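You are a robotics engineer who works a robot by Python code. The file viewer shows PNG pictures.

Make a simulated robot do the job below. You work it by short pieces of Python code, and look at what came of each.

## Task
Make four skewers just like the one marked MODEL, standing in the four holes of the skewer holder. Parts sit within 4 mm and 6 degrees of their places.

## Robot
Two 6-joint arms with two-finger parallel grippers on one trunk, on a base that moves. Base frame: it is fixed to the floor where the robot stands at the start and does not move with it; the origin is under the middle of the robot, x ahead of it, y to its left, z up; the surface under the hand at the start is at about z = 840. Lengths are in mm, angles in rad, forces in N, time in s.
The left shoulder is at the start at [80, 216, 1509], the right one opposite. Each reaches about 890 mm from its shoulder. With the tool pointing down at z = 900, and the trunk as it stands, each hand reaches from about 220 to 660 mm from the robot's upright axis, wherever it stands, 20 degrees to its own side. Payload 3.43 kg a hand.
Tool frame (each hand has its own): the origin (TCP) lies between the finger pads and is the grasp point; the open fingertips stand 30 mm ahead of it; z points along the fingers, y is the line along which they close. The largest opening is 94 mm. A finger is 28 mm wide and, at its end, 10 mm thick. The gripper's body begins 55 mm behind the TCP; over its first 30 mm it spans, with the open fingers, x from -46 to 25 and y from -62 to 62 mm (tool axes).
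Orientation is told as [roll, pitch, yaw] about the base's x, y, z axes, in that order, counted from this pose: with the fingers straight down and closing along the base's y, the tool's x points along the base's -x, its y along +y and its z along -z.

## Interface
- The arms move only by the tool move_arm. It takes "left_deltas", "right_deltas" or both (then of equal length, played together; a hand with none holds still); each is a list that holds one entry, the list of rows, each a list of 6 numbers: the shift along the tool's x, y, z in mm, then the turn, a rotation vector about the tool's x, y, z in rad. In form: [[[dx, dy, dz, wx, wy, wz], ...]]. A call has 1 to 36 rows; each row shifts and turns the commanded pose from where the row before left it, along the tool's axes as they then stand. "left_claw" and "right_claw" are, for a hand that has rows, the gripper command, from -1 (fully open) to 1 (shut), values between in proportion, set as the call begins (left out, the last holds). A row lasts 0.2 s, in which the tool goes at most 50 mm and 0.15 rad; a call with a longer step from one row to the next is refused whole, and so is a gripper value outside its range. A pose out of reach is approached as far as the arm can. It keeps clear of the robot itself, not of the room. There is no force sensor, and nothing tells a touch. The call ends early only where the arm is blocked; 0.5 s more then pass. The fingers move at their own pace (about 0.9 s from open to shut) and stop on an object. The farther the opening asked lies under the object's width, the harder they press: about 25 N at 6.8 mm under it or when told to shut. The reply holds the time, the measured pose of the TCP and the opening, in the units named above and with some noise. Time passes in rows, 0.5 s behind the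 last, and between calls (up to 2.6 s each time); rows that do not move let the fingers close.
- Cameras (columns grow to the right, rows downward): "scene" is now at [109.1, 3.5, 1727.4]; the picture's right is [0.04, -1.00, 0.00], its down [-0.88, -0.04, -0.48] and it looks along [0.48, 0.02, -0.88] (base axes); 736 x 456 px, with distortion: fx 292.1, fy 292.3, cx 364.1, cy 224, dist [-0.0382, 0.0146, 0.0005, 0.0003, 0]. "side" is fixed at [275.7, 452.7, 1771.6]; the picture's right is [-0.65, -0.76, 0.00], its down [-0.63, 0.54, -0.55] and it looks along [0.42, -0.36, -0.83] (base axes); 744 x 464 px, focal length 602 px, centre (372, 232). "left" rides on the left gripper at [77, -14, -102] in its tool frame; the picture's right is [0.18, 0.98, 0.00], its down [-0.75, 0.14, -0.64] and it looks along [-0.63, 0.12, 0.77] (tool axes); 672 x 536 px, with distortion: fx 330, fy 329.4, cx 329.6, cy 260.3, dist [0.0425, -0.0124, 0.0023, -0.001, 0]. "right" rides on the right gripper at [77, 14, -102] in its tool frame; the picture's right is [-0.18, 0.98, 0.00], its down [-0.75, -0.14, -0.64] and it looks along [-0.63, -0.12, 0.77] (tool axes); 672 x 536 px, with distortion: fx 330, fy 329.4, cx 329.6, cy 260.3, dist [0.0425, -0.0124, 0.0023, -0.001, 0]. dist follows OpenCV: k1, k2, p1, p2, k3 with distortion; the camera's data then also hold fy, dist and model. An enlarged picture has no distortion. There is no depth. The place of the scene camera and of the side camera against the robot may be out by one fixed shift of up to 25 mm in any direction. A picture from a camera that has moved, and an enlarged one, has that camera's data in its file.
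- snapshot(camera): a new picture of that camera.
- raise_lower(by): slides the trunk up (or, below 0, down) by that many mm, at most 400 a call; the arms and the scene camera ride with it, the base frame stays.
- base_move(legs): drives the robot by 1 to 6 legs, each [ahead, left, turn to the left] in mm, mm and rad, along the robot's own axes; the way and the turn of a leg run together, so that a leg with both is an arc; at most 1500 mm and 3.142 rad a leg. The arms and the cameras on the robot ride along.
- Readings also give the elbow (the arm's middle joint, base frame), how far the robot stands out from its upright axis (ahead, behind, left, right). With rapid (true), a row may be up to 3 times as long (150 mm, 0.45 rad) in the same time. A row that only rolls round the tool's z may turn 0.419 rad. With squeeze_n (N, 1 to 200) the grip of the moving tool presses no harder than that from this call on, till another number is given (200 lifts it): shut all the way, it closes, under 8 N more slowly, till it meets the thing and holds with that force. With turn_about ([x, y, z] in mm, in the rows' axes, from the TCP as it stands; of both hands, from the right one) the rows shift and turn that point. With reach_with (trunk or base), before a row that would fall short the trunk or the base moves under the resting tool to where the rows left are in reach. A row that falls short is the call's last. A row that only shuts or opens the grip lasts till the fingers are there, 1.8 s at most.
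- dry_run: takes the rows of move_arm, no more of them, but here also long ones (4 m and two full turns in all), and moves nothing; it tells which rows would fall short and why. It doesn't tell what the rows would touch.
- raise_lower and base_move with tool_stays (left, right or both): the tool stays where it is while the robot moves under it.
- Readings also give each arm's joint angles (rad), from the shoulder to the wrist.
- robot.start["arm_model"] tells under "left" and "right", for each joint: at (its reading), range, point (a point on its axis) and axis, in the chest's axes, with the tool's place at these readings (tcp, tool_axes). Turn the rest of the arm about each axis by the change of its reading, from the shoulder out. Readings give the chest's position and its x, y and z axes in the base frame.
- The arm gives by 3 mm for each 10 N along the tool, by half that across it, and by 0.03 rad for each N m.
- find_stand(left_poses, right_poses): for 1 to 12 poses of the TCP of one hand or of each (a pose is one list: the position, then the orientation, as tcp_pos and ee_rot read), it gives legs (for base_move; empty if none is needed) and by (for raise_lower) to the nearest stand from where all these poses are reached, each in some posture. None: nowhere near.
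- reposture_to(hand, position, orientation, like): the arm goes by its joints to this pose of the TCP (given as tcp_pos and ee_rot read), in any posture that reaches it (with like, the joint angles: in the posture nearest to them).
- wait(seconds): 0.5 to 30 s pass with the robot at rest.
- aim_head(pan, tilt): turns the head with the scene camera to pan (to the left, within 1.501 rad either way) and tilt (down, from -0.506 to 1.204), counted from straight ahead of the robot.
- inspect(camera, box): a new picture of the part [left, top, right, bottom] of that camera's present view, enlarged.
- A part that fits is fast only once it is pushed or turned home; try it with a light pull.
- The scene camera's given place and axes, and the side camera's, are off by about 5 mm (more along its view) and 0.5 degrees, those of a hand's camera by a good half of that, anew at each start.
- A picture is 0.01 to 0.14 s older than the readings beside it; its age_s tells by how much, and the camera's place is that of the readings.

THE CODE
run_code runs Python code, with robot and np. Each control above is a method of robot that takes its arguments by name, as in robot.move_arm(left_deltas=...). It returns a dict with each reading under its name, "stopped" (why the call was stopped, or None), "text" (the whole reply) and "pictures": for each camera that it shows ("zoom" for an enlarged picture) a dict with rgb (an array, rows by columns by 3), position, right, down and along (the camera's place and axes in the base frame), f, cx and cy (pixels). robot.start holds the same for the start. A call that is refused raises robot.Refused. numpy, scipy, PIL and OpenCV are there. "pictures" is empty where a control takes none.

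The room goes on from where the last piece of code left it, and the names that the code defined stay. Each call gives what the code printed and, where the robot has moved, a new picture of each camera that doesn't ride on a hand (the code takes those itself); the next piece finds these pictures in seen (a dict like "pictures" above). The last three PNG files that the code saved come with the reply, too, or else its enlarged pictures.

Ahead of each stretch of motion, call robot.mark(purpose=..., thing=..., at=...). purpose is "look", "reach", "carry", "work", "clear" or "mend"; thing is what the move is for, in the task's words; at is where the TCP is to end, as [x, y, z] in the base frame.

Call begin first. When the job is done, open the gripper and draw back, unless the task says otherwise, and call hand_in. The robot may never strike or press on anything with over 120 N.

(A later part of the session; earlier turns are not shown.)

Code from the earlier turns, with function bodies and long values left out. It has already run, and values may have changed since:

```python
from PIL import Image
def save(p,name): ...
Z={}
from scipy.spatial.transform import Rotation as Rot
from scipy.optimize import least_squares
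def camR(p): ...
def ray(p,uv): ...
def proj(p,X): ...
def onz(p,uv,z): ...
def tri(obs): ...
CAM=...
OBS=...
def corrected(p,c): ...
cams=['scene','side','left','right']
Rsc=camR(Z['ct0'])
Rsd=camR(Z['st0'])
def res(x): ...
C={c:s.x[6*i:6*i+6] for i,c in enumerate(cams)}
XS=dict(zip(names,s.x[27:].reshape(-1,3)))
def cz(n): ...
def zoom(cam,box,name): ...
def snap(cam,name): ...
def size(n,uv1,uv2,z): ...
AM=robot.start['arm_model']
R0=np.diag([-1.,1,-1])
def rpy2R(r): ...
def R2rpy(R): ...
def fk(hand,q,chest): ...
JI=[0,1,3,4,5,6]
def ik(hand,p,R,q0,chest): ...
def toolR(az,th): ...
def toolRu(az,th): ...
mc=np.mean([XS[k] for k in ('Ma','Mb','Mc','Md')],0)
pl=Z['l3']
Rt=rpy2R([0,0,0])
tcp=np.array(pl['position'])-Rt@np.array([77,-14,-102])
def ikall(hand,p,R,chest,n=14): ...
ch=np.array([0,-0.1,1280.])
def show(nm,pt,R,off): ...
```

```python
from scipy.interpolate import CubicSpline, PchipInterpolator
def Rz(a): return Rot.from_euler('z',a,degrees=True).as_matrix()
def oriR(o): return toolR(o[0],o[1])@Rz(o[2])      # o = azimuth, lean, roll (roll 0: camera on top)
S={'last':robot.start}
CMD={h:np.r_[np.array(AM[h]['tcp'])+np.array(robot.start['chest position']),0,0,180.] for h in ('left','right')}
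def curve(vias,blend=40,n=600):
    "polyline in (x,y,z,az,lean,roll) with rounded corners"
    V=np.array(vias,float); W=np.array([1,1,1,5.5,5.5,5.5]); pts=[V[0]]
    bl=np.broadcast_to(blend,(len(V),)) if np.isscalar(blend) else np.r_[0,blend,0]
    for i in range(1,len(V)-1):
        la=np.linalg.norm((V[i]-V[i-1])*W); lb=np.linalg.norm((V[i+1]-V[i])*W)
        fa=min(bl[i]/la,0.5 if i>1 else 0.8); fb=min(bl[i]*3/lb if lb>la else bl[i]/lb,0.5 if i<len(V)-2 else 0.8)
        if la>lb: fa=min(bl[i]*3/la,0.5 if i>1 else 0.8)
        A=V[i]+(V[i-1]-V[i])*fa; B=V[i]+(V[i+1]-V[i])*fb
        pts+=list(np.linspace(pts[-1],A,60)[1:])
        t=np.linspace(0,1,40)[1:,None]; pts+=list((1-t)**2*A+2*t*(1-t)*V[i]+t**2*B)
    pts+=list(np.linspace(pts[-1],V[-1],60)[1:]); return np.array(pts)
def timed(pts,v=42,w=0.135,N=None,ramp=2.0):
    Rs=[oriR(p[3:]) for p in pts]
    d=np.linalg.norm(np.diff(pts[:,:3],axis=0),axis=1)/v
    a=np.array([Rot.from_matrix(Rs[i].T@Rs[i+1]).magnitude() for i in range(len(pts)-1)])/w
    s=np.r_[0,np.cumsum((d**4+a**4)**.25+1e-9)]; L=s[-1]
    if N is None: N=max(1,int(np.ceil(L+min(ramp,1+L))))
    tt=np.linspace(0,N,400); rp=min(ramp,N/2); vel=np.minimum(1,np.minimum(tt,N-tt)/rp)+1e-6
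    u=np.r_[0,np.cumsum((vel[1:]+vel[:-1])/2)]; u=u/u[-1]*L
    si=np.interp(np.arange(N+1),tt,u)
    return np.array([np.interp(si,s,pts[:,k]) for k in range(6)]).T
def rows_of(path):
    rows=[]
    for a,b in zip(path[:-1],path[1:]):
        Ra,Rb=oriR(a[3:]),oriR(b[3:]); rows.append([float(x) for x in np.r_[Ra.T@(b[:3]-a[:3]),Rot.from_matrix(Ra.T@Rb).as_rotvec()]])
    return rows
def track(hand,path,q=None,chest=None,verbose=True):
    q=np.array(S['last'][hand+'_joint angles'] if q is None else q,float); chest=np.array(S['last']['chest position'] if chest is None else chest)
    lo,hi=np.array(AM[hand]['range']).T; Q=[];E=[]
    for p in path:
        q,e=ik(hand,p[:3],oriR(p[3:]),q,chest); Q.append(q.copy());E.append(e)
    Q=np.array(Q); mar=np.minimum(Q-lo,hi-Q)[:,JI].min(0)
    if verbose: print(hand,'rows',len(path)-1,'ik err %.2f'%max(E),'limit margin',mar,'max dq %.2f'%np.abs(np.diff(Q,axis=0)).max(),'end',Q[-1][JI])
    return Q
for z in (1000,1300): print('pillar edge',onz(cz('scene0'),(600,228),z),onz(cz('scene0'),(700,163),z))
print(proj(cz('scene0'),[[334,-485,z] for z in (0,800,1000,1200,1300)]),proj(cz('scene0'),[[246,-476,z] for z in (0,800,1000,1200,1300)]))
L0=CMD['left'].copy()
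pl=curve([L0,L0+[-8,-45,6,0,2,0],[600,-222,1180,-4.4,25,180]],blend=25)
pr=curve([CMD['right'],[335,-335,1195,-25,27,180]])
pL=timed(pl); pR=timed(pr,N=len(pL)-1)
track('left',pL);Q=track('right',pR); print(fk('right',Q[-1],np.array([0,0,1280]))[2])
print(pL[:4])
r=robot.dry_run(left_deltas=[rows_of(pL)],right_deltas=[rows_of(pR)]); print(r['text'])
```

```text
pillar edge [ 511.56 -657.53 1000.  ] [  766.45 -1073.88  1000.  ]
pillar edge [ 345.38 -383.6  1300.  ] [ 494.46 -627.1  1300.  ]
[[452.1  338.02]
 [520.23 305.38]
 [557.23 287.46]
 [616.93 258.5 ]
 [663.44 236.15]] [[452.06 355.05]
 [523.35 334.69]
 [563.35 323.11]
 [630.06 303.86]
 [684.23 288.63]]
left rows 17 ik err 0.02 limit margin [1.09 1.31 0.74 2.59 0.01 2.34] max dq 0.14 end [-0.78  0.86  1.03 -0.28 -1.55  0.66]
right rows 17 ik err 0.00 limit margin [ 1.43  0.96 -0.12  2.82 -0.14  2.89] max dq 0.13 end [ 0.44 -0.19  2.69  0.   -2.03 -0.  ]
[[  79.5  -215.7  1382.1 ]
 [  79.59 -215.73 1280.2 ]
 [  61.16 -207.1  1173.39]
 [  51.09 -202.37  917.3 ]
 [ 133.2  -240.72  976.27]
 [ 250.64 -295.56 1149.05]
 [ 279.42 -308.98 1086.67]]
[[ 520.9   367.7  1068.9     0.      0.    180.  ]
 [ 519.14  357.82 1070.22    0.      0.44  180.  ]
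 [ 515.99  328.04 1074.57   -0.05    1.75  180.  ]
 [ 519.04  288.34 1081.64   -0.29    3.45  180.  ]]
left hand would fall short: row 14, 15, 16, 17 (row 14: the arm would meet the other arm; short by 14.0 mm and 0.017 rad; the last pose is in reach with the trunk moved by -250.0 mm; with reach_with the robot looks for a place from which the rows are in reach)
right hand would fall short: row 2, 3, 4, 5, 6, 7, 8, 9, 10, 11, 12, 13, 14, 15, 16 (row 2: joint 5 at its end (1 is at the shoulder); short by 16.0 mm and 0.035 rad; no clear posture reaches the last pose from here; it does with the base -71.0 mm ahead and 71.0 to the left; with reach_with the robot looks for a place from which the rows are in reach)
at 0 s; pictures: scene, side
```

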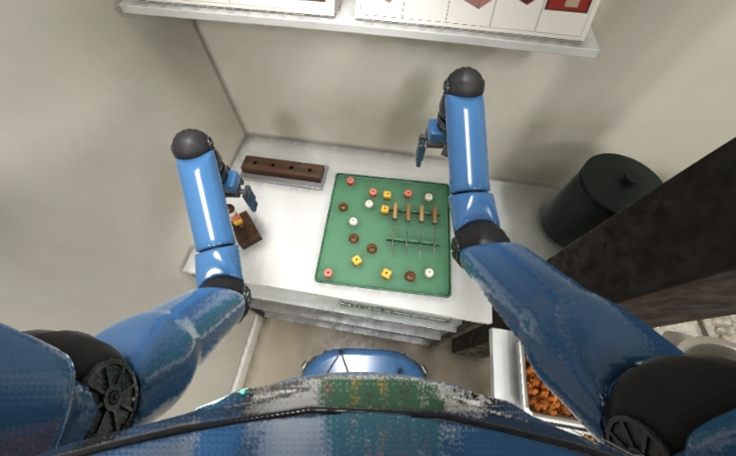

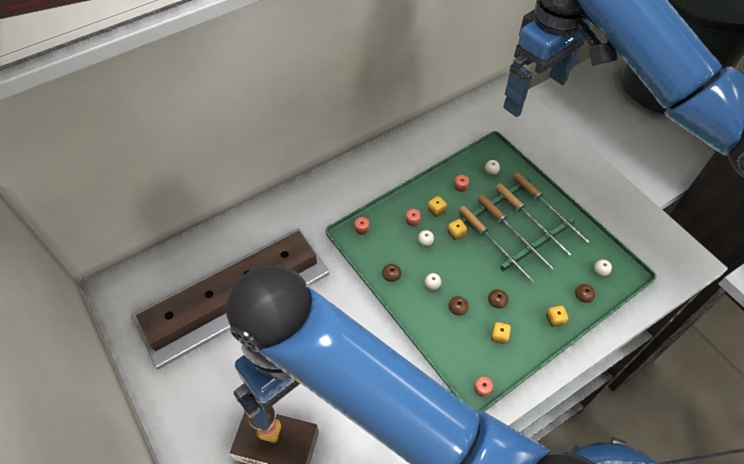

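```python
for q1,q2,q4,lean in ((0.05,-0.75,2.45,0),(0.15,-0.7,2.45,5),(0.4,-0.6,2.5,60),(0.3,-0.8,2.5,70),(0.45,-0.45,2.5,45)):
    q=np.array([q1,q2,0,q4,0,-(q2+q4)+np.radians(lean),0]); p,R,pts=fk('right',q,np.array([0,0,1280.]))
    print(q1,q2,q4,lean,'tcp',p.round(0),'elbow',pts[3].round(0),'wrist',pts[5].round(0),'q6',round(q[5],2))
zoom('scene',[280,300,560,456],'low')
```

```text
0.05 -0.75 2.45 0 tcp [ 179. -221.  789.] elbow [-140. -205.  990.] wrist [ 179. -221.  994.] q6 -1.7
0.15 -0.7 2.45 5 tcp [ 210. -235.  795.] elbow [-123. -185.  979.] wrist [ 192. -233.  999.] q6 -1.66
0.4 -0.6 2.5 60 tcp [ 371. -339.  926.] elbow [ -81. -148.  960.] wrist [ 207. -270. 1028.] q6 -0.85
0.3 -0.8 2.5 70 tcp [ 345. -298.  935.] elbow [-144. -147. 1001.] wrist [ 161. -241. 1005.] q6 -0.48
0.45 -0.45 2.5 45 tcp [ 367. -355.  907.] elbow [ -32. -162.  938.] wrist [ 237. -292. 1051.] q6 -1.26
at 0 s; pictures: low.png
```

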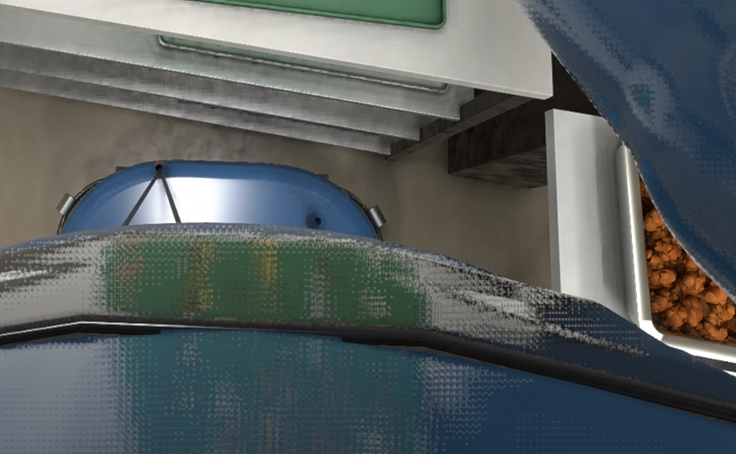

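```python
pl=curve([L0,L0+[-8,-45,6,0,3,0],[598,-221.7,1180,-4.7,25,180]],blend=25)
pr=curve([CMD['right'],[400,-205,1075,0,8,180],[178,-224,1019,0,0,180]],blend=80)
pL=timed(pl); pR=timed(pr,N=len(pL)-3); pR=np.r_[pR,pR[-1:],pR[-1:]]
QL=track('left',pL);QR=track('right',pR)
chs=np.array([0,0,1508.6])
def armpts(hand,q,chest):
    p,R,pts=fk(hand,q,chest); return np.r_[np.linspace(pts[1],pts[3],8),np.linspace(pts[4],pts[5],8),np.linspace(pts[5],p+30*R[:,2],8)]
print([int(np.linalg.norm(armpts('left',a,chs)[:,None]-armpts('right',b,chs)[None],axis=2).min()) for a,b in zip(QL,QR)])
print(robot.dry_run(right_deltas=[rows_of(pR)])['text'])
```

```text
left rows 17 ik err 0.02 limit margin [1.08 1.31 0.73 2.59 0.02 2.35] max dq 0.14 end [-0.78  0.85  1.05 -0.28 -1.56  0.66]
right rows 17 ik err 0.01 limit margin [ 1.78  0.4   0.11  2.86 -0.07  2.92] max dq 0.16 end [ 0.08 -0.75  2.46  0.   -1.7  -0.08]
[431, 431, 431, 431, 431, 404, 373, 347, 325, 308, 294, 284, 278, 276, 273, 264, 256, 253]
right hand would fall short: row 2, 3, 4, 5, 6, 7, 8, 9, 10, 11, 12, 13, 14 (row 2: joint 5 at its end (1 is at the shoulder); short by 27.0 mm and 0.017 rad; another posture of the arm reaches the last pose; with reach_with the robot looks for a place from which the rows are in reach)
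at 0 s; pictures: scene, side
```

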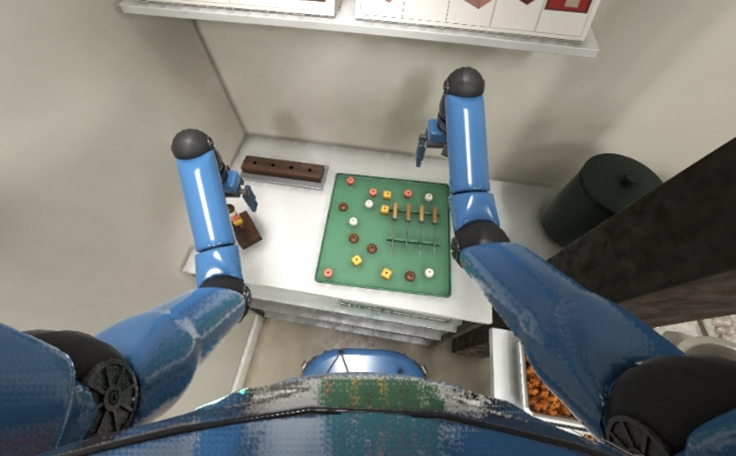

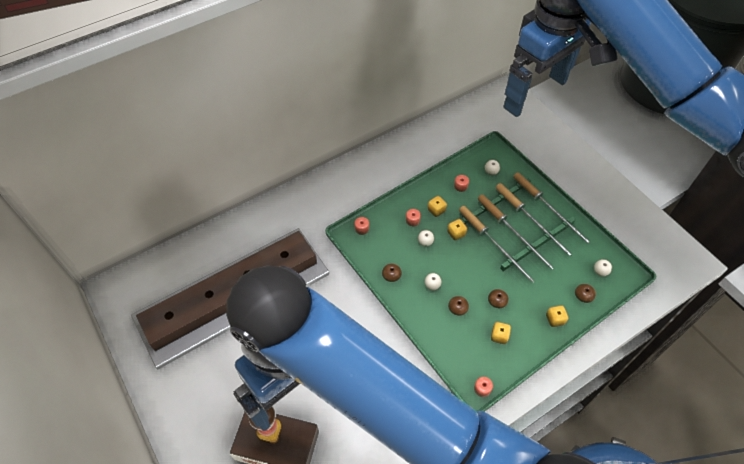

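```python
pr=curve([CMD['right'],[480,-197,1090,0,17,180],[190,-224,1022,0,4,180]],blend=60)
pR=timed(pr,N=len(pL)-3); pR=np.r_[pR,pR[-1:],pR[-1:]]
QR=track('right',pR); print(QR[:,5])
print([int(np.linalg.norm(armpts('left',a,chs)[:,None]-armpts('right',b,chs)[None],axis=2).min()) for a,b in zip(QL,QR)])
print(np.abs(np.array(rows_of(pR))).max(0))
r=robot.dry_run(right_deltas=[rows_of(pR)]);print(r['text'])
# cross-body poses, as they will stand once the trunk is 230 lower
def pose7(p,R): return [float(x) for x in np.r_[p,R2rpy(R)]]
tests=[]
for k,az in (('W4',-75),('B4',-70),('Y4',-115),('R4',-45),('Y3',-62),('Y1',-95)):
    R=toolR(az,35); tests.append(pose7(np.r_[XS[k][:2],856]-R@[-5,0,20],R))
tests.append(pose7([601,-222,880],toolRu(-4.7,25))); tests.append(pose7([801,425,904],toolR(45,65))); tests.append(pose7([802,433,944],toolR(-7.5,35)))
print(robot.find_stand(left_poses=tests)['text'])
```

```text
right rows 17 ik err 0.02 limit margin [ 1.78  0.39  0.1   2.85 -0.    2.92] max dq 0.18 end [ 0.09 -0.76  2.47  0.01 -1.63 -0.08]
[-2.   -2.01 -2.01 -1.99 -1.95 -1.91 -1.9  -1.88 -1.87 -1.85 -1.83 -1.8  -1.75 -1.7  -1.65 -1.63 -1.63 -1.63]
[431, 431, 431, 431, 431, 404, 374, 350, 328, 311, 296, 286, 280, 278, 275, 265, 257, 254]
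[35.58  4.16  8.48  0.    0.06  0.  ]
every row is in reach
legs: None
by: None
at 0 s; pictures: scene, side
```

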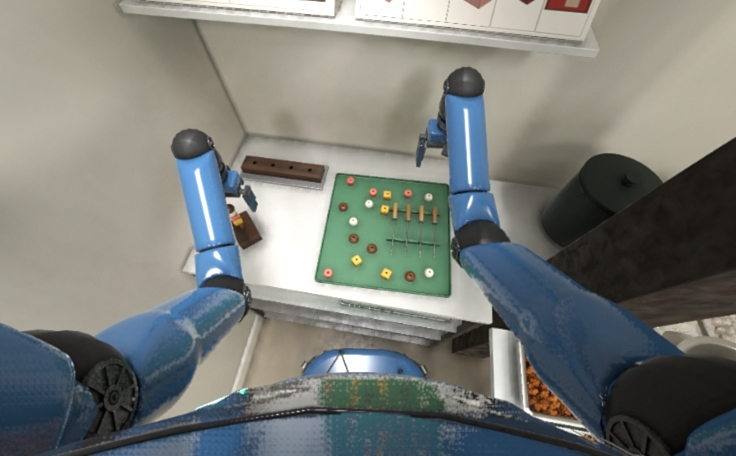

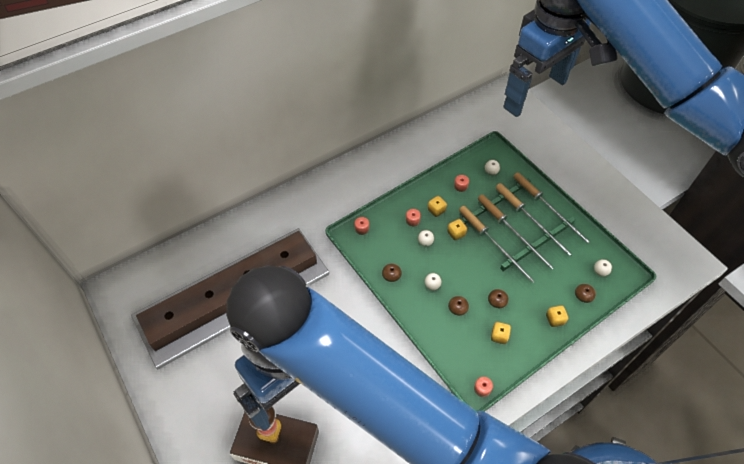

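```python
nm=['W4','B4','Y4','R4','Y3','Y1','sk4','insH1','pcH1']
for n,t in zip(nm,tests):
    t2=list(t); t2[2]+=230
    print(n,robot.find_stand(left_poses=[t])['text'].replace('\n',' '),'| raised:',robot.find_stand(left_poses=[t2])['text'].replace('\n',' '))
```

```text
W4 legs: [] by: -100.0 | raised: legs: [[0.0, 0.0, -0.262]] by: 0.0
B4 legs: [] by: -100.0 | raised: legs: [] by: 0.0
Y4 legs: [] by: -100.0 | raised: legs: [] by: 0.0
R4 legs: [] by: 0.0 | raised: legs: [] by: 0.0
Y3 legs: [] by: -100.0 | raised: legs: [] by: 0.0
Y1 legs: [[75.0, 0.0, 0.0], [0.0, 0.0, -0.262]] by: -300.0 | raised: legs: [[75.0, 0.0, 0.0], [0.0, 0.0, -0.262]] by: -100.0
sk4 legs: [[75.0, -75.0, 0.0], [0.0, 0.0, -0.262]] by: -200.0 | raised: legs: [[75.0, 0.0, 0.0], [0.0, 0.0, -0.262]] by: 0.0
insH1 legs: [[75.0, 0.0, 0.0]] by: -400.0 | raised: legs: [[75.0, 75.0, 0.0]] by: -100.0
pcH1 legs: [[75.0, 150.0, 0.0]] by: -300.0 | raised: legs: [[75.0, 75.0, 0.0], [0.0, 0.0, -0.262]] by: 0.0
at 0 s; pictures: scene, side
```

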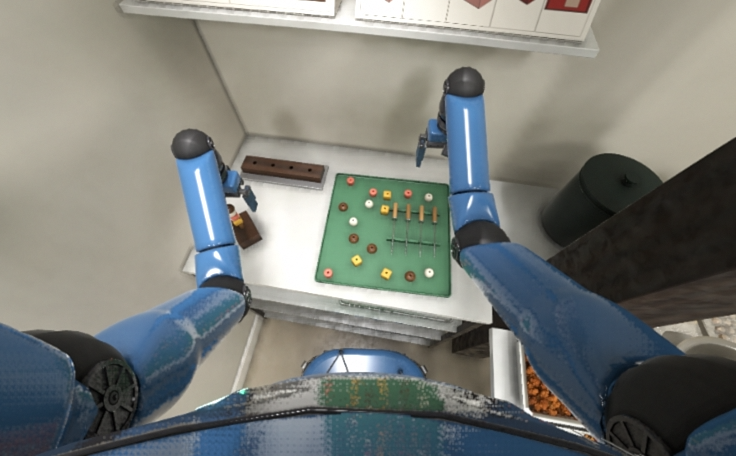

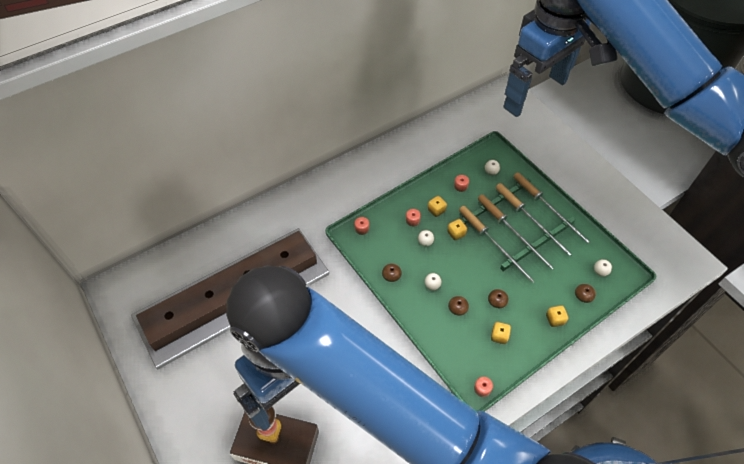

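```python
def pose_at(pt,o,off): return np.r_[np.array(pt,float)-oriR(o)@np.array(off,float),o]
up=np.array([0,0,230,0,0,0])
def coarse(vias,n=30):
    c=curve(vias); return timed(c,N=n)
mid=[560,150,1200,-5,30,180]
for n,tg in (('insH1',pose_at(XS['H1']+[0,0,15],[45,65,0],[-5,0,14])),('pcH1',pose_at(np.r_[XS['H1'][:2],925],[-7.5,35,360],[-5,0,20])),('pcH1top',pose_at(np.r_[XS['H1'][:2],1065],[-7.5,35,360],[-5,0,20])),
   ('pcH4top',pose_at(np.r_[XS['H4'][:2],1065],[-12,35,360],[-5,0,20])),
   ('Y1',pose_at(np.r_[XS['Y1'][:2],856],[-95,35,360],[-5,0,20])),('W4',pose_at(np.r_[XS['W4'][:2],856],[-75,35,360],[-5,0,20])),('B4',pose_at(np.r_[XS['B4'][:2],856],[-70,35,360],[-5,0,20])),('R4',pose_at(np.r_[XS['R4'][:2],856],[-45,35,360],[-5,0,20]))):
    for flip in (0,1):
        t=tg+up
        if flip: t[5]=360-t[5]
        p=coarse([L0,mid,t]); Q=track('left',p,verbose=False)
        if np.abs(Q[:,6]).max()<3.1:
            print(n,t[5],Q[-1][JI],robot.dry_run(left_deltas=[rows_of(p)])['text'])
```

```text
insH1 360.0 [ 0.13  0.78  0.73 -0.97 -0.73 -2.  ] every row is in reach
pcH1 0.0 [ 0.37  1.03  0.63  0.31 -1.12  2.58] every row is in reach
pcH1top 0.0 [ 0.37  1.13  0.86  0.28 -1.44  2.69] every row is in reach
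pcH4top 0.0 [ 0.06  0.91  1.33  0.15 -1.64  2.93] every row is in reach
Y1 0.0 [-0.24  1.13  0.18  0.63 -1.28  1.54] every row is in reach
W4 0.0 [-0.76  0.21  1.83  0.31 -1.51  2.65] left hand would fall short: row 25, 26, 27, 28, 29, 30 (row 25: the arm would meet the other arm; short by 6.0 mm and 0.035 rad; no clear posture reaches the last pose from here; it does with the base -71.0 mm ahead and -71.0 to the left; it does with the tool turned by [-0.506, -0.14, 0.0] rad about the base axes; with reach_with the robot looks for a place from which the rows are in reach)
B4 0.0 [-0.69  0.08  2.    0.3  -1.54  2.68] every row is in reach
R4 0.0 [-0.02 -0.28  2.36  0.41 -1.61  2.5 ] every row is in reach
at 0 s; pictures: scene, side
```

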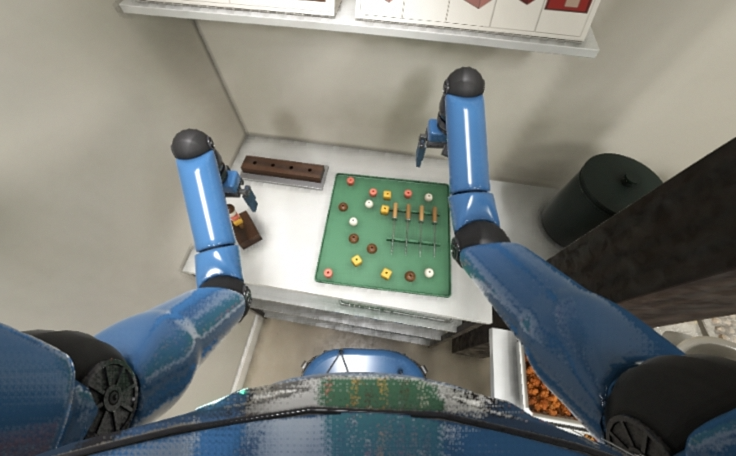

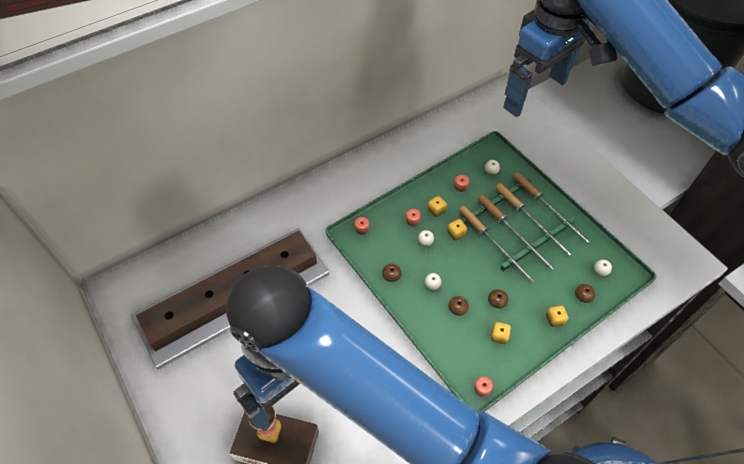

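```python
LOG=[]
def claw(op): return float(1-op/47.)
def report(r):
    S['last']=r
    p=np.array(r['left_tcp_pos']); R=rpy2R(r['left_ee_rot']); Rc=oriR(CMD['left'][3:])
    print('t',r['t'],'stopped',r['stopped'],'tcp',p,'err',p-CMD['left'][:3],'rot err deg',np.degrees(Rot.from_matrix(R@Rc.T).as_rotvec()),'open',r['left_opening'],'chest',r['chest position'])
    LOG.append(dict(cmd=CMD['left'].copy(),r={k:v for k,v in r.items() if k!='pictures'}))
pl=curve([L0,L0+[-8,-45,6,0,3,0],[596,-221.5,1198,-4.7,25,180]],blend=25)
pL=timed(pl); pR=timed(pr,N=len(pL)-3); pR=np.r_[pR,pR[-1:],pR[-1:]]
track('left',pL); print(robot.dry_run(right_deltas=[rows_of(pR)])['text'])
robot.mark(purpose='reach',thing='skewer',at=[596,-221.5,1198])
r=robot.move_arm(left_deltas=[rows_of(pL)],right_deltas=[rows_of(pR)],left_claw=claw(28))
CMD['left']=pL[-1].copy(); CMD['right']=pR[-1].copy(); report(r); print(r['text'])
snap('left','h0')
```

```text
left rows 17 ik err 0.01 limit margin [1.08 1.3  0.72 2.59 0.02 2.36] max dq 0.13 end [-0.79  0.86  1.09 -0.28 -1.61  0.65]
every row is in reach
t 3.9 stopped None tcp [ 594.2 -221.2 1197.1] err [-1.8  0.3 -0.9] rot err deg [-0.17 -0.2   0.1 ] open 28.6 chest [-0.5, -0.1, 1508.6]
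t: 3.9
left_tcp_pos: [594.2, -221.2, 1197.1]
left_ee_rot: [-0.003, -0.44, -0.079]
left_opening: 28.6
left_joint angles: [-0.787, 0.855, 0.0, 1.1, -0.279, -1.607, 0.649]
left_elbow: [289.6, 5.0, 1302.4]
right_tcp_pos: [191.6, -224.4, 1022.7]
right_ee_rot: [0.0, -0.073, 0.005]
right_opening: 93.9
right_joint angles: [0.093, -0.761, 0.0, 2.468, 0.007, -1.637, -0.094]
right_elbow: [-142.1, -194.1, 1221.2]
left joints allow a turn about the tool's z of: [3.665, -2.269]
right joints allow a turn about the tool's z of: [2.967, -2.793]
trunk travel left (down, up): [-840.0, 0.0]
robot x, y, heading: [3.2, -0.3, 0.003]
stands out: [621.0, 332.0, 315.0, 305.0]
chest position: [-0.5, -0.1, 1508.6]
chest axes: [[1.0, 0.0, 0.0001], [0.0, 1.0, -0.0001], [-0.0001, 0.0001, 1.0]]
head pan, tilt: [0.044, 1.072]
at 4 s; pictures: scene, side, h0.png
```

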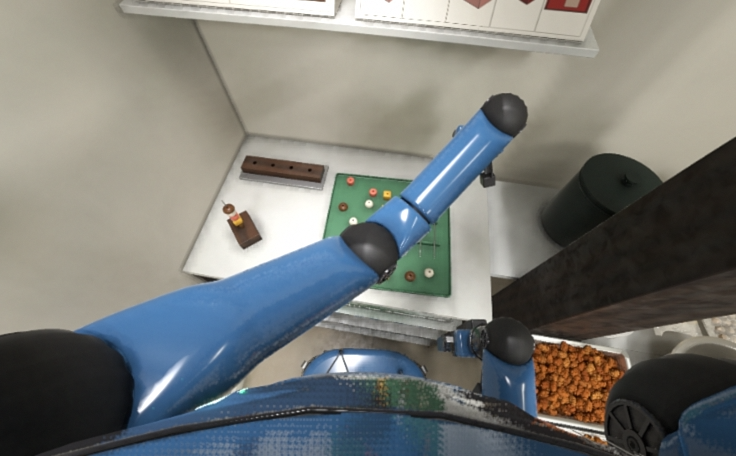

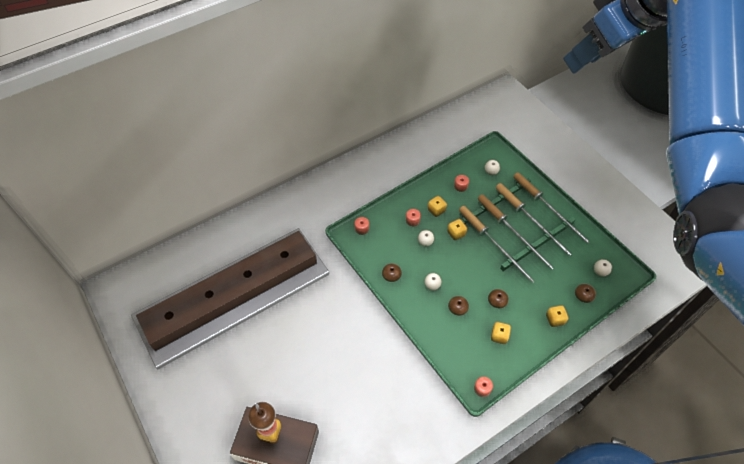

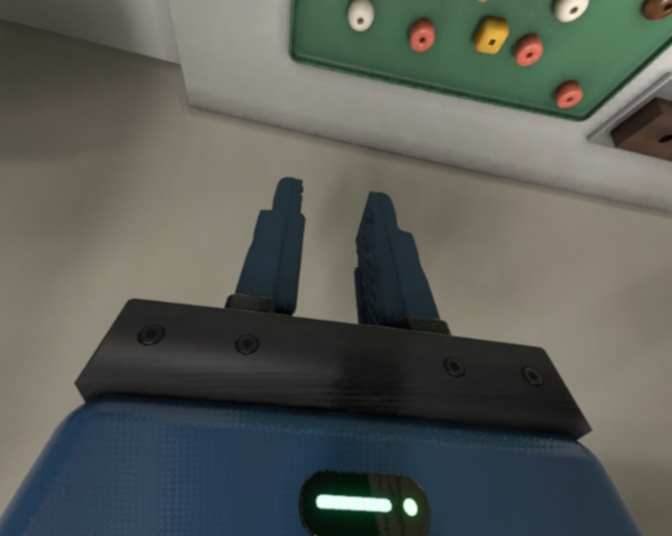

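```python
zoom('scene',[205,190,275,255],'m_sc')
zoom('side',[215,390,339,464],'m_sd')
zoom('left',[335,0,545,100],'h0a'); zoom('left',[500,0,672,170],'h0b')
im=Image.new('RGB',(1344,538)); im.paste(Image.open('h0a.png'),(0,0)); im.paste(Image.open('h0b.png'),(672,0)); 
import os; os.remove('h0a.png'); os.remove('h0b.png'); im.save('h0ab.png')
print({k:v for k,v in Z['h0'].items() if k!='rgb'})
```

```text
{'position': array([ 479.9, -226. , 1257.6]), 'right': array([-0.09,  0.99, -0.08]), 'down': array([0.42, 0.11, 0.9 ]), 'along': array([ 0.9 ,  0.04, -0.42]), 'f': 330.0, 'cx': 329.6, 'cy': 260.3, 'fy': 329.4, 'dist': array([ 0.04, -0.01,  0.  , -0.  ,  0.  ]), 'model': 'radial', 'age_s': 0.041}
at 4 s; pictures: m_sc.png, m_sd.png, h0ab.png
```

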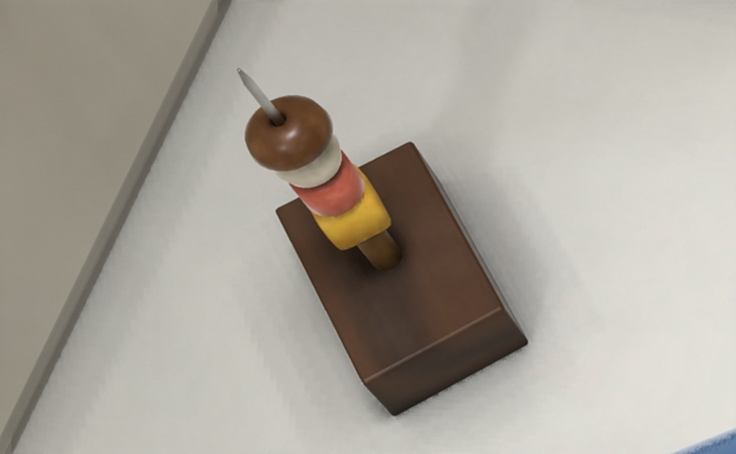

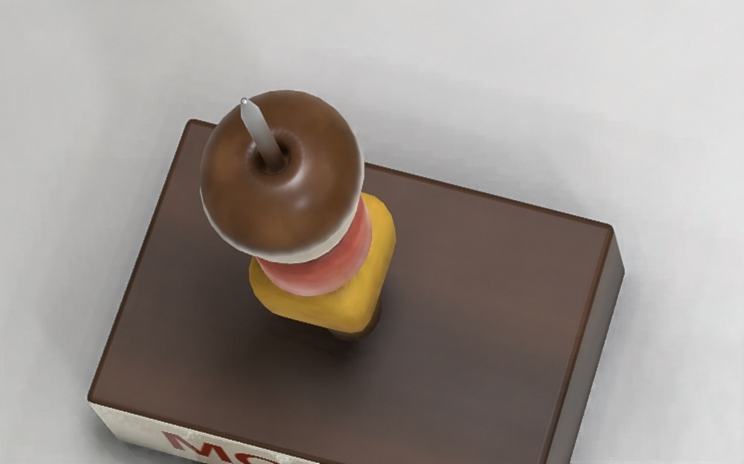

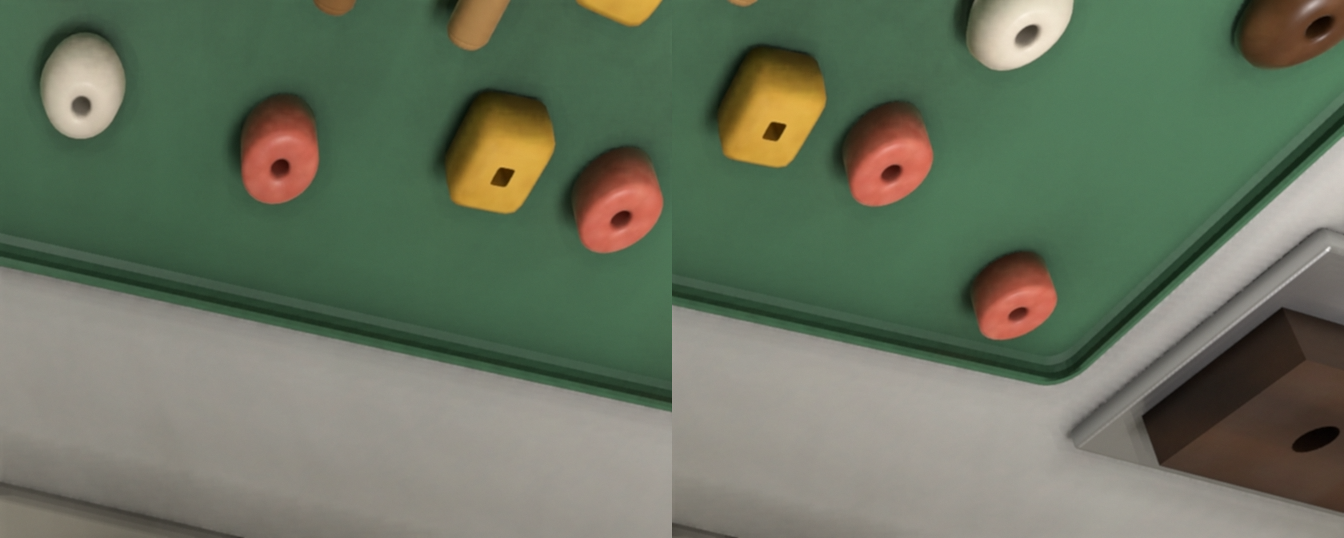

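```python
print('cart corner',tri([(cz('low'),(546,110)),(cz('side0'),(721,283))]))
OBS+=[('W1','h0a',(81,105.5)),('R3','h0a',(280.5,167.5)),('Y1','h0a',(503,177)),('R2','h0a',(621,219.5)),
('Y1','h0b',(774-672,131)),('R2','h0b',(891.5-672,173)),('R1','h0b',(1018-672,314)),('W2','h0b',(1027.5-672,35)),('B1','h0b',(1319-672,27)),('H4','h0b',(1316-672,439)),
('Bnr','h0b',(1304-672,361)),('Bnrb','h0b',(1283-672,308)),('Bfr','h0b',(1161-672,464)),
('Mtip','m_sc',(238.5,70)),('Mtip','m_sd',(244.5,101)),('Mtip','l3',(397,490))]
GROUPS=[['H1','H2','H3','H4','Bnl','Bfl','Bfr','Bnr'],['Ma','Mb','Mc','Md'],['T1','T2','T3','T4'],['Pl','Pr','Bnlb','Bnrb']]+[[g+str(j) for j in (1,2,3,4)] for g in 'RYWB']
SIG={}
def BA(verbose=True,show=()):
    global C,XS
    names=sorted({o[0] for o in OBS}); idx={n:i for i,n in enumerate(names)}
    imgs=sorted({o[1] for o in OBS}); by={i:[o for o in OBS if o[1]==i] for i in imgs}
    UV={i:np.array([o[2] for o in by[i]],float) for i in imgs}; II={i:[idx[o[0]] for o in by[i]] for i in imgs}
    X0=[XS[n] if n in XS else tri([(cz(i),uv) for m,i,uv in OBS if m==n])[0] for n in names]
    def res(x):
        Cc={c:x[6*i:6*i+6] for i,c in enumerate(cams)}; sh=x[24:27]; Xs=x[27:].reshape(-1,3); r=[]
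        for i in imgs:
            p=corrected(Z[i],Cc[CAM[i]]); d=np.linalg.norm(Xs[II[i]]-p['position'],axis=1)
            sg=np.hypot(SIG.get(i,0.8),0.15*p['f']/d)[:,None]
            r.append(((proj(p,Xs[II[i]])-UV[i])/sg).ravel())
        for c,R in (('scene',Rsc),('side',Rsd)): r+=[(Cc[c][:3]-R.T@sh)/np.array([3,3,5]),Cc[c][3:]/0.006]
        for c in ('left','right'): r+=[Cc[c][:3]/np.array([1.7,1.7,3.5]),Cc[c][3:]/0.0035]
        r.append(sh/14)
        for g in GROUPS:
            zs=np.array([Xs[idx[n]][2] for n in g if n in idx]); r.append((zs-zs.mean())/0.3)
        return np.concatenate(r)
    x0=np.r_[np.concatenate([C[c] for c in cams]),np.zeros(3),np.concatenate(X0)]
    s=least_squares(res,x0,loss='soft_l1',x_scale='jac')
    C={c:s.x[6*i:6*i+6] for i,c in enumerate(cams)}; XS.update(dict(zip(names,s.x[27:].reshape(-1,3))))
    cov=np.linalg.inv(s.jac.T@s.jac); sd=np.sqrt(np.diag(cov))
    if verbose:
        for i,c in enumerate(cams): print(c,C[c][:3],np.degrees(C[c][3:]),'+-',sd[6*i:6*i+3],np.degrees(sd[6*i+3:6*i+6]))
        r=res(s.x); k=0
        for i in imgs:
            for o in by[i]:
                if np.abs(r[k:k+2]).max()>2: print('  res',o,r[k:k+2])
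                k+=2
        print('rms',r[:k].std())
    for n in show: print(n,XS[n],'+-',sd[27+3*idx[n]:30+3*idx[n]])
BA(show=['H1','H4','Mtip','W1','R3','Y1','B1','T4','Pl'])
```

```text
cart corner (array([ 262.64, -380.65,  786.2 ]), [1.7, 1.7])
scene [ 0.95 -4.73  6.32] [-0.59  0.38  0.39] +- [2.67 2.78 2.45] [0.16 0.14 0.11]
side [-3.45  1.09  6.11] [-0.39  0.07 -0.07] +- [3.11 2.24 2.35] [0.13 0.15 0.11]
left [-0.59 -1.72 -3.14] [-0.03 -0.19  0.04] +- [1.54 1.82 2.6 ] [0.14 0.1  0.1 ]
right [1.35 0.91 5.14] [-0.15 -0.16  0.11] +- [1.73 1.72 3.03] [0.23 0.2  0.13]
  res ('Pr', 'ch0', (611, 319)) [-3.4   0.08]
  res ('Bnrb', 'ch0', (603, 280)) [-2.09  0.76]
  res ('Bnr', 'sh0', (622, 117)) [-0.03 -2.78]
rms 0.6935995481271502
H1 [808.4  430.69 879.34] +- [2.19 1.84 3.03]
H4 [780.65 221.58 879.36] +- [2.41 1.77 3.02]
Mtip [ 541.09  414.19 1041.03] +- [1.98 1.66 2.81]
W1 [ 692.66 -207.63  867.06] +- [2.84 1.71 2.86]
R3 [ 704.5  -135.26  865.06] +- [2.72 1.7  2.81]
Y1 [695.12 -60.86 868.93] +- [2.6  1.71 2.8 ]
B1 [647.4   92.21 859.26] +- [2.36 1.77 2.75]
T4 [ 459.86 -210.54  858.27] +- [2.66 2.03 3.03]
Pl [759.81 489.85 849.91] +- [2.12 1.82 3.06]
at 4 s; pictures: none, as the robot has not moved
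```

```python
robot.mark(purpose='reach',thing='skewer',at=[596,-221.5,950])
r=robot.raise_lower(by=-248)
CMD['left'][2]-=248; CMD['right'][2]-=248; report(r); print(r['text'])
snap('left','h1'); print(Z['h1']['position'])
```

```text
t 7.5 stopped None tcp [ 595.5 -221.   949.7] err [-0.5  0.5 -0.3] rot err deg [-0.17 -0.2   0.1 ] open 28.6 chest [-0.9, 0.8, 1263.6]
t: 7.5
left_tcp_pos: [595.5, -221.0, 949.7]
left_ee_rot: [-0.003, -0.44, -0.079]
left_opening: 28.6
left_joint angles: [-0.787, 0.853, 0.0, 1.096, -0.278, -1.602, 0.651]
left_elbow: [288.4, 3.6, 1051.6]
right_tcp_pos: [189.4, -224.6, 775.8]
right_ee_rot: [0.0, -0.073, 0.005]
right_opening: 93.9
right_joint angles: [0.094, -0.763, 0.0, 2.464, 0.007, -1.628, -0.096]
right_elbow: [-140.4, -194.2, 977.4]
trunk travel left (down, up): [-592.0, 248.0]
robot x, y, heading: [3.2, -0.3, 0.003]
stands out: [622.0, 332.0, 314.0, 305.0]
chest position: [-0.9, 0.8, 1263.6]
chest axes: [[1.0, 0.0, 0.0001], [0.0, 1.0, 0.0], [-0.0001, 0.0, 1.0]]
head pan, tilt: [0.044, 1.072]
[ 481.9 -227.  1009.7]
at 7 s; pictures: scene, side, h1.png
```

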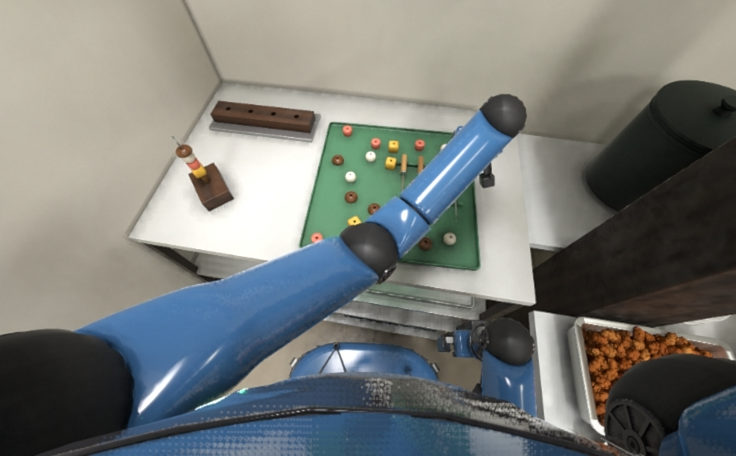

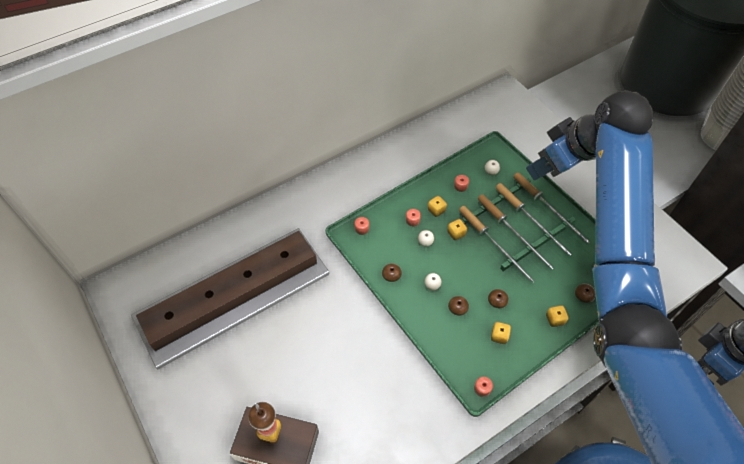

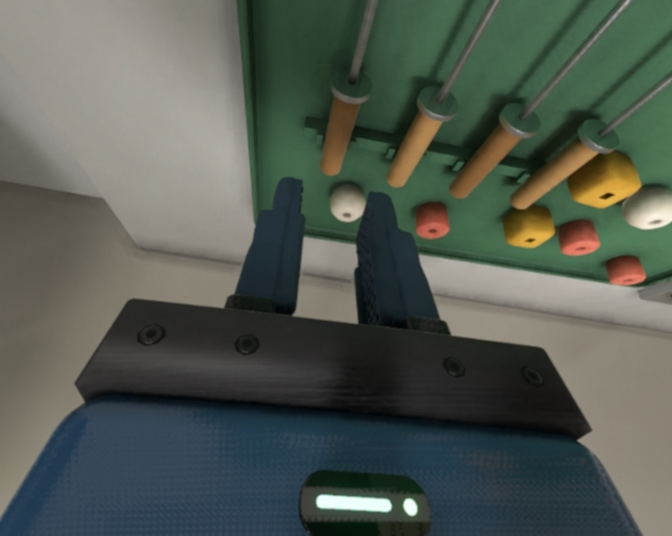

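```python
zoom('left',[270,50,470,240],'h1a'); zoom('left',[440,90,672,300],'h1b'); zoom('side',[470,140,594,217],'h1s')
print(Z['h1a']['position'])
```

```text
[ 481.9 -227.  1009.7]
at 7 s; pictures: h1a.png, h1b.png, h1s.png
```

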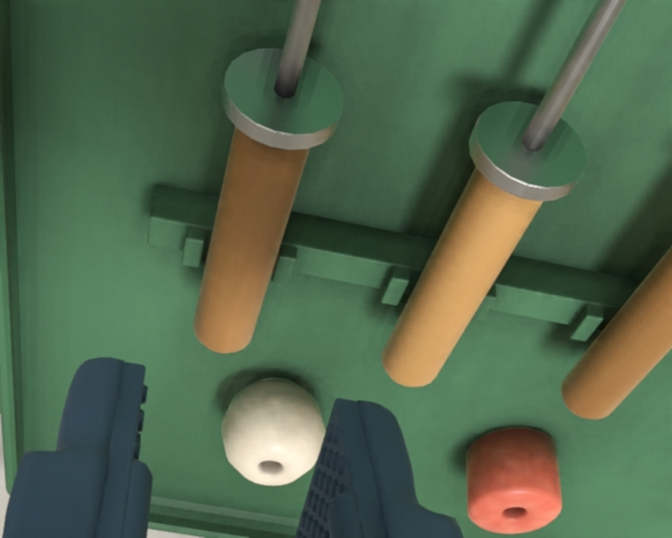

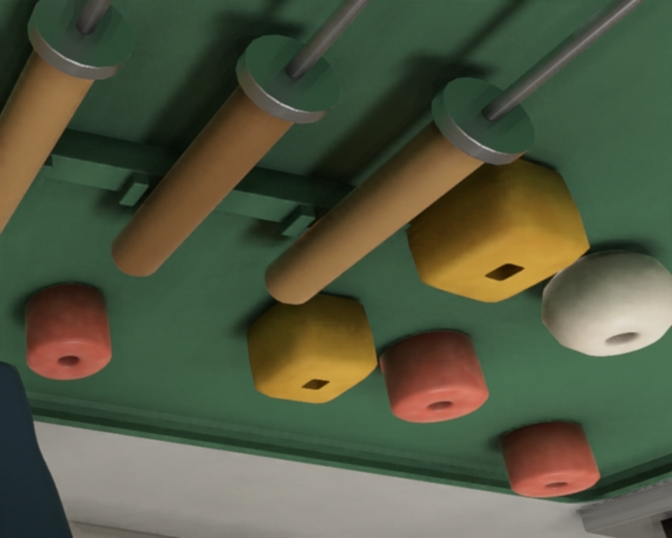

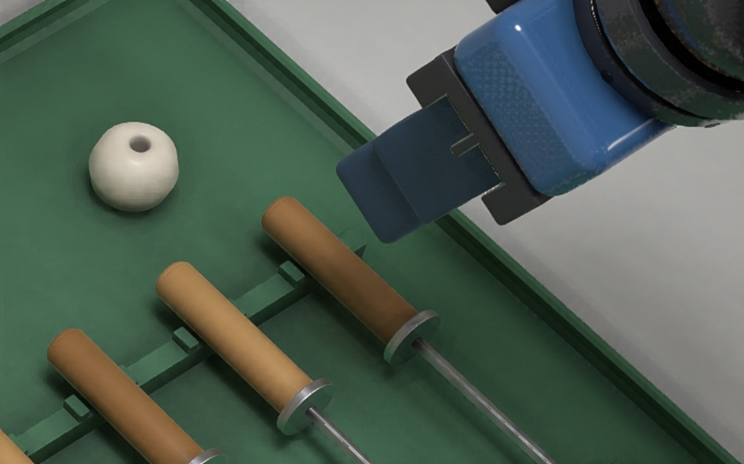

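```python
OBS=[o for o in OBS if o[0]!='Pr']
OBS+=[('W1','h1a',(270.5,467)),('R3','h1a',(514.5,513)),('R3','h1b',(68.5,361)),('Y1','h1b',(316,384.5)),('Y2','h1b',(504.5,271.5)),('R2','h1b',(439.5,405)),('W2','h1b',(623,338)),('R1','h1b',(555,485)),
('W1','h1s',(140.5,144)),('G4','h1a',(285.5,90)),('G3','h1a',(533.5,144)),('G2','h1b',(295,73)),('G1','h1b',(491,114)),('G4','h1s',(416,341)),('G3','h1s',(310.5,410)),
('G1','s1',(223.5,248.5)),('G2','s1',(292.5,204)),('G3','s1',(360,160.5)),('G4','s1',(425.5,118))]
GROUPS.append(['G1','G2','G3','G4'])
# pictures taken from one resting pose share one noisy reading of the camera's place
ST={}
def stkey(p): return tuple(np.round(np.array(p['position'],float),1))
def cz(n):
    q=corrected(Z[n],C[CAM[n]]); q['position']=q['position']+ST.get(stkey(Z[n]),0); return q
def BA(verbose=True,show=()):
    global C
    from scipy.sparse import lil_matrix
    names=sorted({o[0] for o in OBS}); idx={n:i for i,n in enumerate(names)}
    imgs=sorted({o[1] for o in OBS}); by={i:[o for o in OBS if o[1]==i] for i in imgs}
    sts=sorted({stkey(Z[i]) for i in imgs if CAM[i]!='side'}); si={k:j for j,k in enumerate(sts)}; n0=27+3*len(sts)
    UV={i:np.array([o[2] for o in by[i]],float) for i in imgs}; II={i:[idx[o[0]] for o in by[i]] for i in imgs}
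    X0=[XS[n] if n in XS else tri([(cz(i),uv) for m,i,uv in OBS if m==n])[0] for n in names]
    def res(x):
        Cc={c:x[6*i:6*i+6] for i,c in enumerate(cams)}; sh=x[24:27]; So=x[27:n0].reshape(-1,3); Xs=x[n0:].reshape(-1,3); r=[]
        for i in imgs:
            p=corrected(Z[i],Cc[CAM[i]])
            if CAM[i]!='side': p['position']=p['position']+So[si[stkey(Z[i])]]
            d=np.linalg.norm(Xs[II[i]]-p['position'],axis=1)
            sg=np.hypot(SIG.get(i,0.8),0.15*p['f']/d)[:,None]
            r.append(((proj(p,Xs[II[i]])-UV[i])/sg).ravel())
        for c,R in (('scene',Rsc),('side',Rsd)): r+=[(Cc[c][:3]-R.T@sh)/np.array([3,3,5]),Cc[c][3:]/0.006]
        for c in ('left','right'): r+=[Cc[c][:3]/np.array([1.7,1.7,3.5]),Cc[c][3:]/0.0035]
        r.append(sh/14); r.append(So.ravel()/0.7)
        for g in GROUPS:
            zs=np.array([Xs[idx[n]][2] for n in g if n in idx])
            if len(zs): r.append((zs-zs.mean())/0.3)
        for f in EXTRA: r.append(f(Cc))
        return np.concatenate(r)
    x0=np.r_[np.concatenate([C[c] for c in cams]),np.zeros(3),np.concatenate([ST.get(k,np.zeros(3)) for k in sts]),np.concatenate(X0)]
    s=least_squares(res,x0,loss='soft_l1',x_scale='jac',max_nfev=30)
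    C={c:s.x[6*i:6*i+6] for i,c in enumerate(cams)}; XS.update(dict(zip(names,s.x[n0:].reshape(-1,3)))); ST.update(dict(zip(sts,s.x[27:n0].reshape(-1,3))))
    sd=np.sqrt(np.diag(np.linalg.inv(s.jac.T@s.jac)))
    if verbose:
        for i,c in enumerate(cams): print(c,C[c][:3],np.degrees(C[c][3:]),'+-',sd[6*i:6*i+3],np.degrees(sd[6*i+3:6*i+6]))
        r=res(s.x); k=0
        for i in imgs:
            for o in by[i]:
                if np.abs(r[k:k+2]).max()>2: print('  res',o,r[k:k+2])
                k+=2
        print('rms',r[:k].std())
    for n in show: print(n,XS[n],'+-',sd[n0+3*idx[n]:n0+3+3*idx[n]])
EXTRA=[]
BA(show=['H1','H4','Mtip','W1','R3','Y1','B1','G4','G3','G2','G1','T4','Pl'])
np.set_printoptions(precision=4)
for n,l in (('h0',LOG[0]),('h1',LOG[1]),('lm0',dict(r=robot.start))):
    R=rpy2R(l['r']['left_ee_rot']); print(R.T@(Z[n]['position']-np.array(l['r']['left_tcp_pos'])),(R.T@camR(Z[n])).T.ravel())
np.set_printoptions(precision=2)
zoom('left',[215,165,455,335],'f28'); 
```

```text
scene [ 2.4  -3.85  4.35] [-0.5   0.3   0.34] +- [2.88 3.24 2.81] [0.2  0.15 0.11]
side [-2.27  1.02  3.69] [-0.33  0.04 -0.1 ] +- [3.12 2.49 2.65] [0.14 0.15 0.11]
left [-0.7  -1.5  -5.72] [-0.18 -0.14  0.05] +- [1.6  1.87 2.56] [0.16 0.1  0.09]
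right [1.39 1.54 2.36] [-0.2  -0.21  0.07] +- [1.79 2.01 2.68] [0.26 0.19 0.13]
  res ('Mc', 'a', (337, 370)) [-0.72 -2.06]
  res ('Bnrb', 'ch0', (603, 280)) [-2.02  0.6 ]
  res ('Bnr', 'sh0', (622, 117)) [ 0.09 -2.76]
  res ('R3', 'st0', (321, 91)) [0.46 2.03]
  res ('W1', 'st0', (369.5, 66)) [0.05 2.11]
rms 0.6176475231494999
H1 [807.29 430.63 882.14] +- [2.39 2.04 2.67]
H4 [779.69 221.53 882.17] +- [2.41 1.89 2.65]
Mtip [ 540.1   413.98 1042.97] +- [2.24 1.87 2.64]
W1 [ 691.99 -207.7   869.51] +- [2.57 1.76 2.46]
R3 [ 703.92 -135.36  867.57] +- [2.52 1.75 2.47]
Y1 [694.29 -60.97 871.73] +- [2.45 1.75 2.46]
B1 [646.66  92.14 861.59] +- [2.37 1.83 2.48]
G4 [ 584.55 -219.67  863.27] +- [2.52 1.73 2.46]
G3 [ 588.3  -174.8   863.41] +- [2.47 1.71 2.44]
G2 [ 592.23 -130.01  863.35] +- [2.44 1.72 2.44]
G1 [595.96 -85.44 863.26] +- [2.4  1.73 2.44]
T4 [ 459.48 -210.87  860.86] +- [2.49 2.01 2.72]
Pl [758.5  489.67 853.08] +- [2.41 2.06 2.71]
[  76.9785  -14.1146 -103.0673] [ 0.1853  0.9827  0.0011 -0.7529  0.1426 -0.6425 -0.6316  0.1181  0.7663]
[  76.4745  -15.2532 -102.2739] [ 0.1837  0.9829  0.0012 -0.7534  0.1416 -0.6421 -0.6313  0.1171  0.7665]
[  76.9878  -13.7783 -101.4093] [ 0.1841  0.9829 -0.0008 -0.752   0.1404 -0.6441 -0.6329  0.1192  0.7649]
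at 7 s; pictures: f28.png
```

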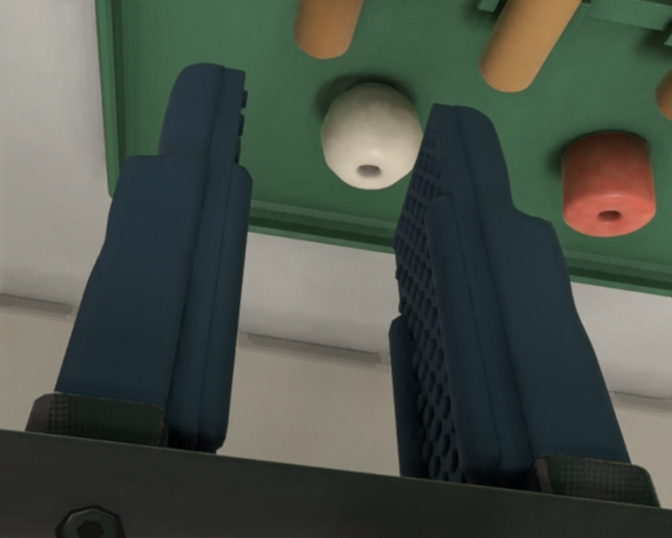

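```python
# nominal mount of the left camera in the tool frame
RM=Rot.from_matrix(np.array([[0.1844,0.9828,0.0],[-0.7528,0.1412,-0.6429],[-0.6319,0.1185,0.7659]]).T).as_matrix(); PM=np.array([77,-14.3,-102.])
def intool(p,c=None):
    q=dict(p); q['position']=PM; q['right'],q['down'],q['along']=RM.T
    return corrected(q,C['left'] if c is None else c)
Z['b0']=dict(Z['h1']); 
FO=[('f28',(245,71),-1,28.6),('f28',(433,105),1,28.6),('l3',(545,177),1,93.9),('b0',(226,167),-1,93.9)]
FO2=[('f28',(394,243),1,28.6),('l3',(434,423),1,93.9)]
def fres(x):
    r=[]
    for n,uv,s_,op in FO: r+=list((proj(intool(Z[n],np.zeros(6)),[x[0],x[3]+s_*(op/2+x[2]),x[1]])[0]-uv)/Z[n]['f']*150/0.15)
    for n,uv,s_,op in FO2: r+=list((proj(intool(Z[n],np.zeros(6)),[x[4],x[3]+s_*(op/2+x[2]),x[5]])[0]-uv)/Z[n]['f']*150/0.15)
    return np.array(r)
s=least_squares(fres,[14,30,0,0,-14,30]); print(s.x,s.fun)
print('cam shift in tool from BA',RM@C['left'][:3])
im=Image.open('b.png').crop((190,150,250,210)).resize((600,600),Image.BICUBIC); im.save('tmp.png')
```

```text
[ 10.04  31.2    0.84   1.46 -17.02  30.63] [ 0.07  0.93  0.69 -0.89 -0.59  1.07 -0.04 -1.03  0.05 -2.42 -0.21  2.45]
cam shift in tool from BA [ 4.61 -1.58 -3.42]
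at 7 s; pictures: tmp.png
```

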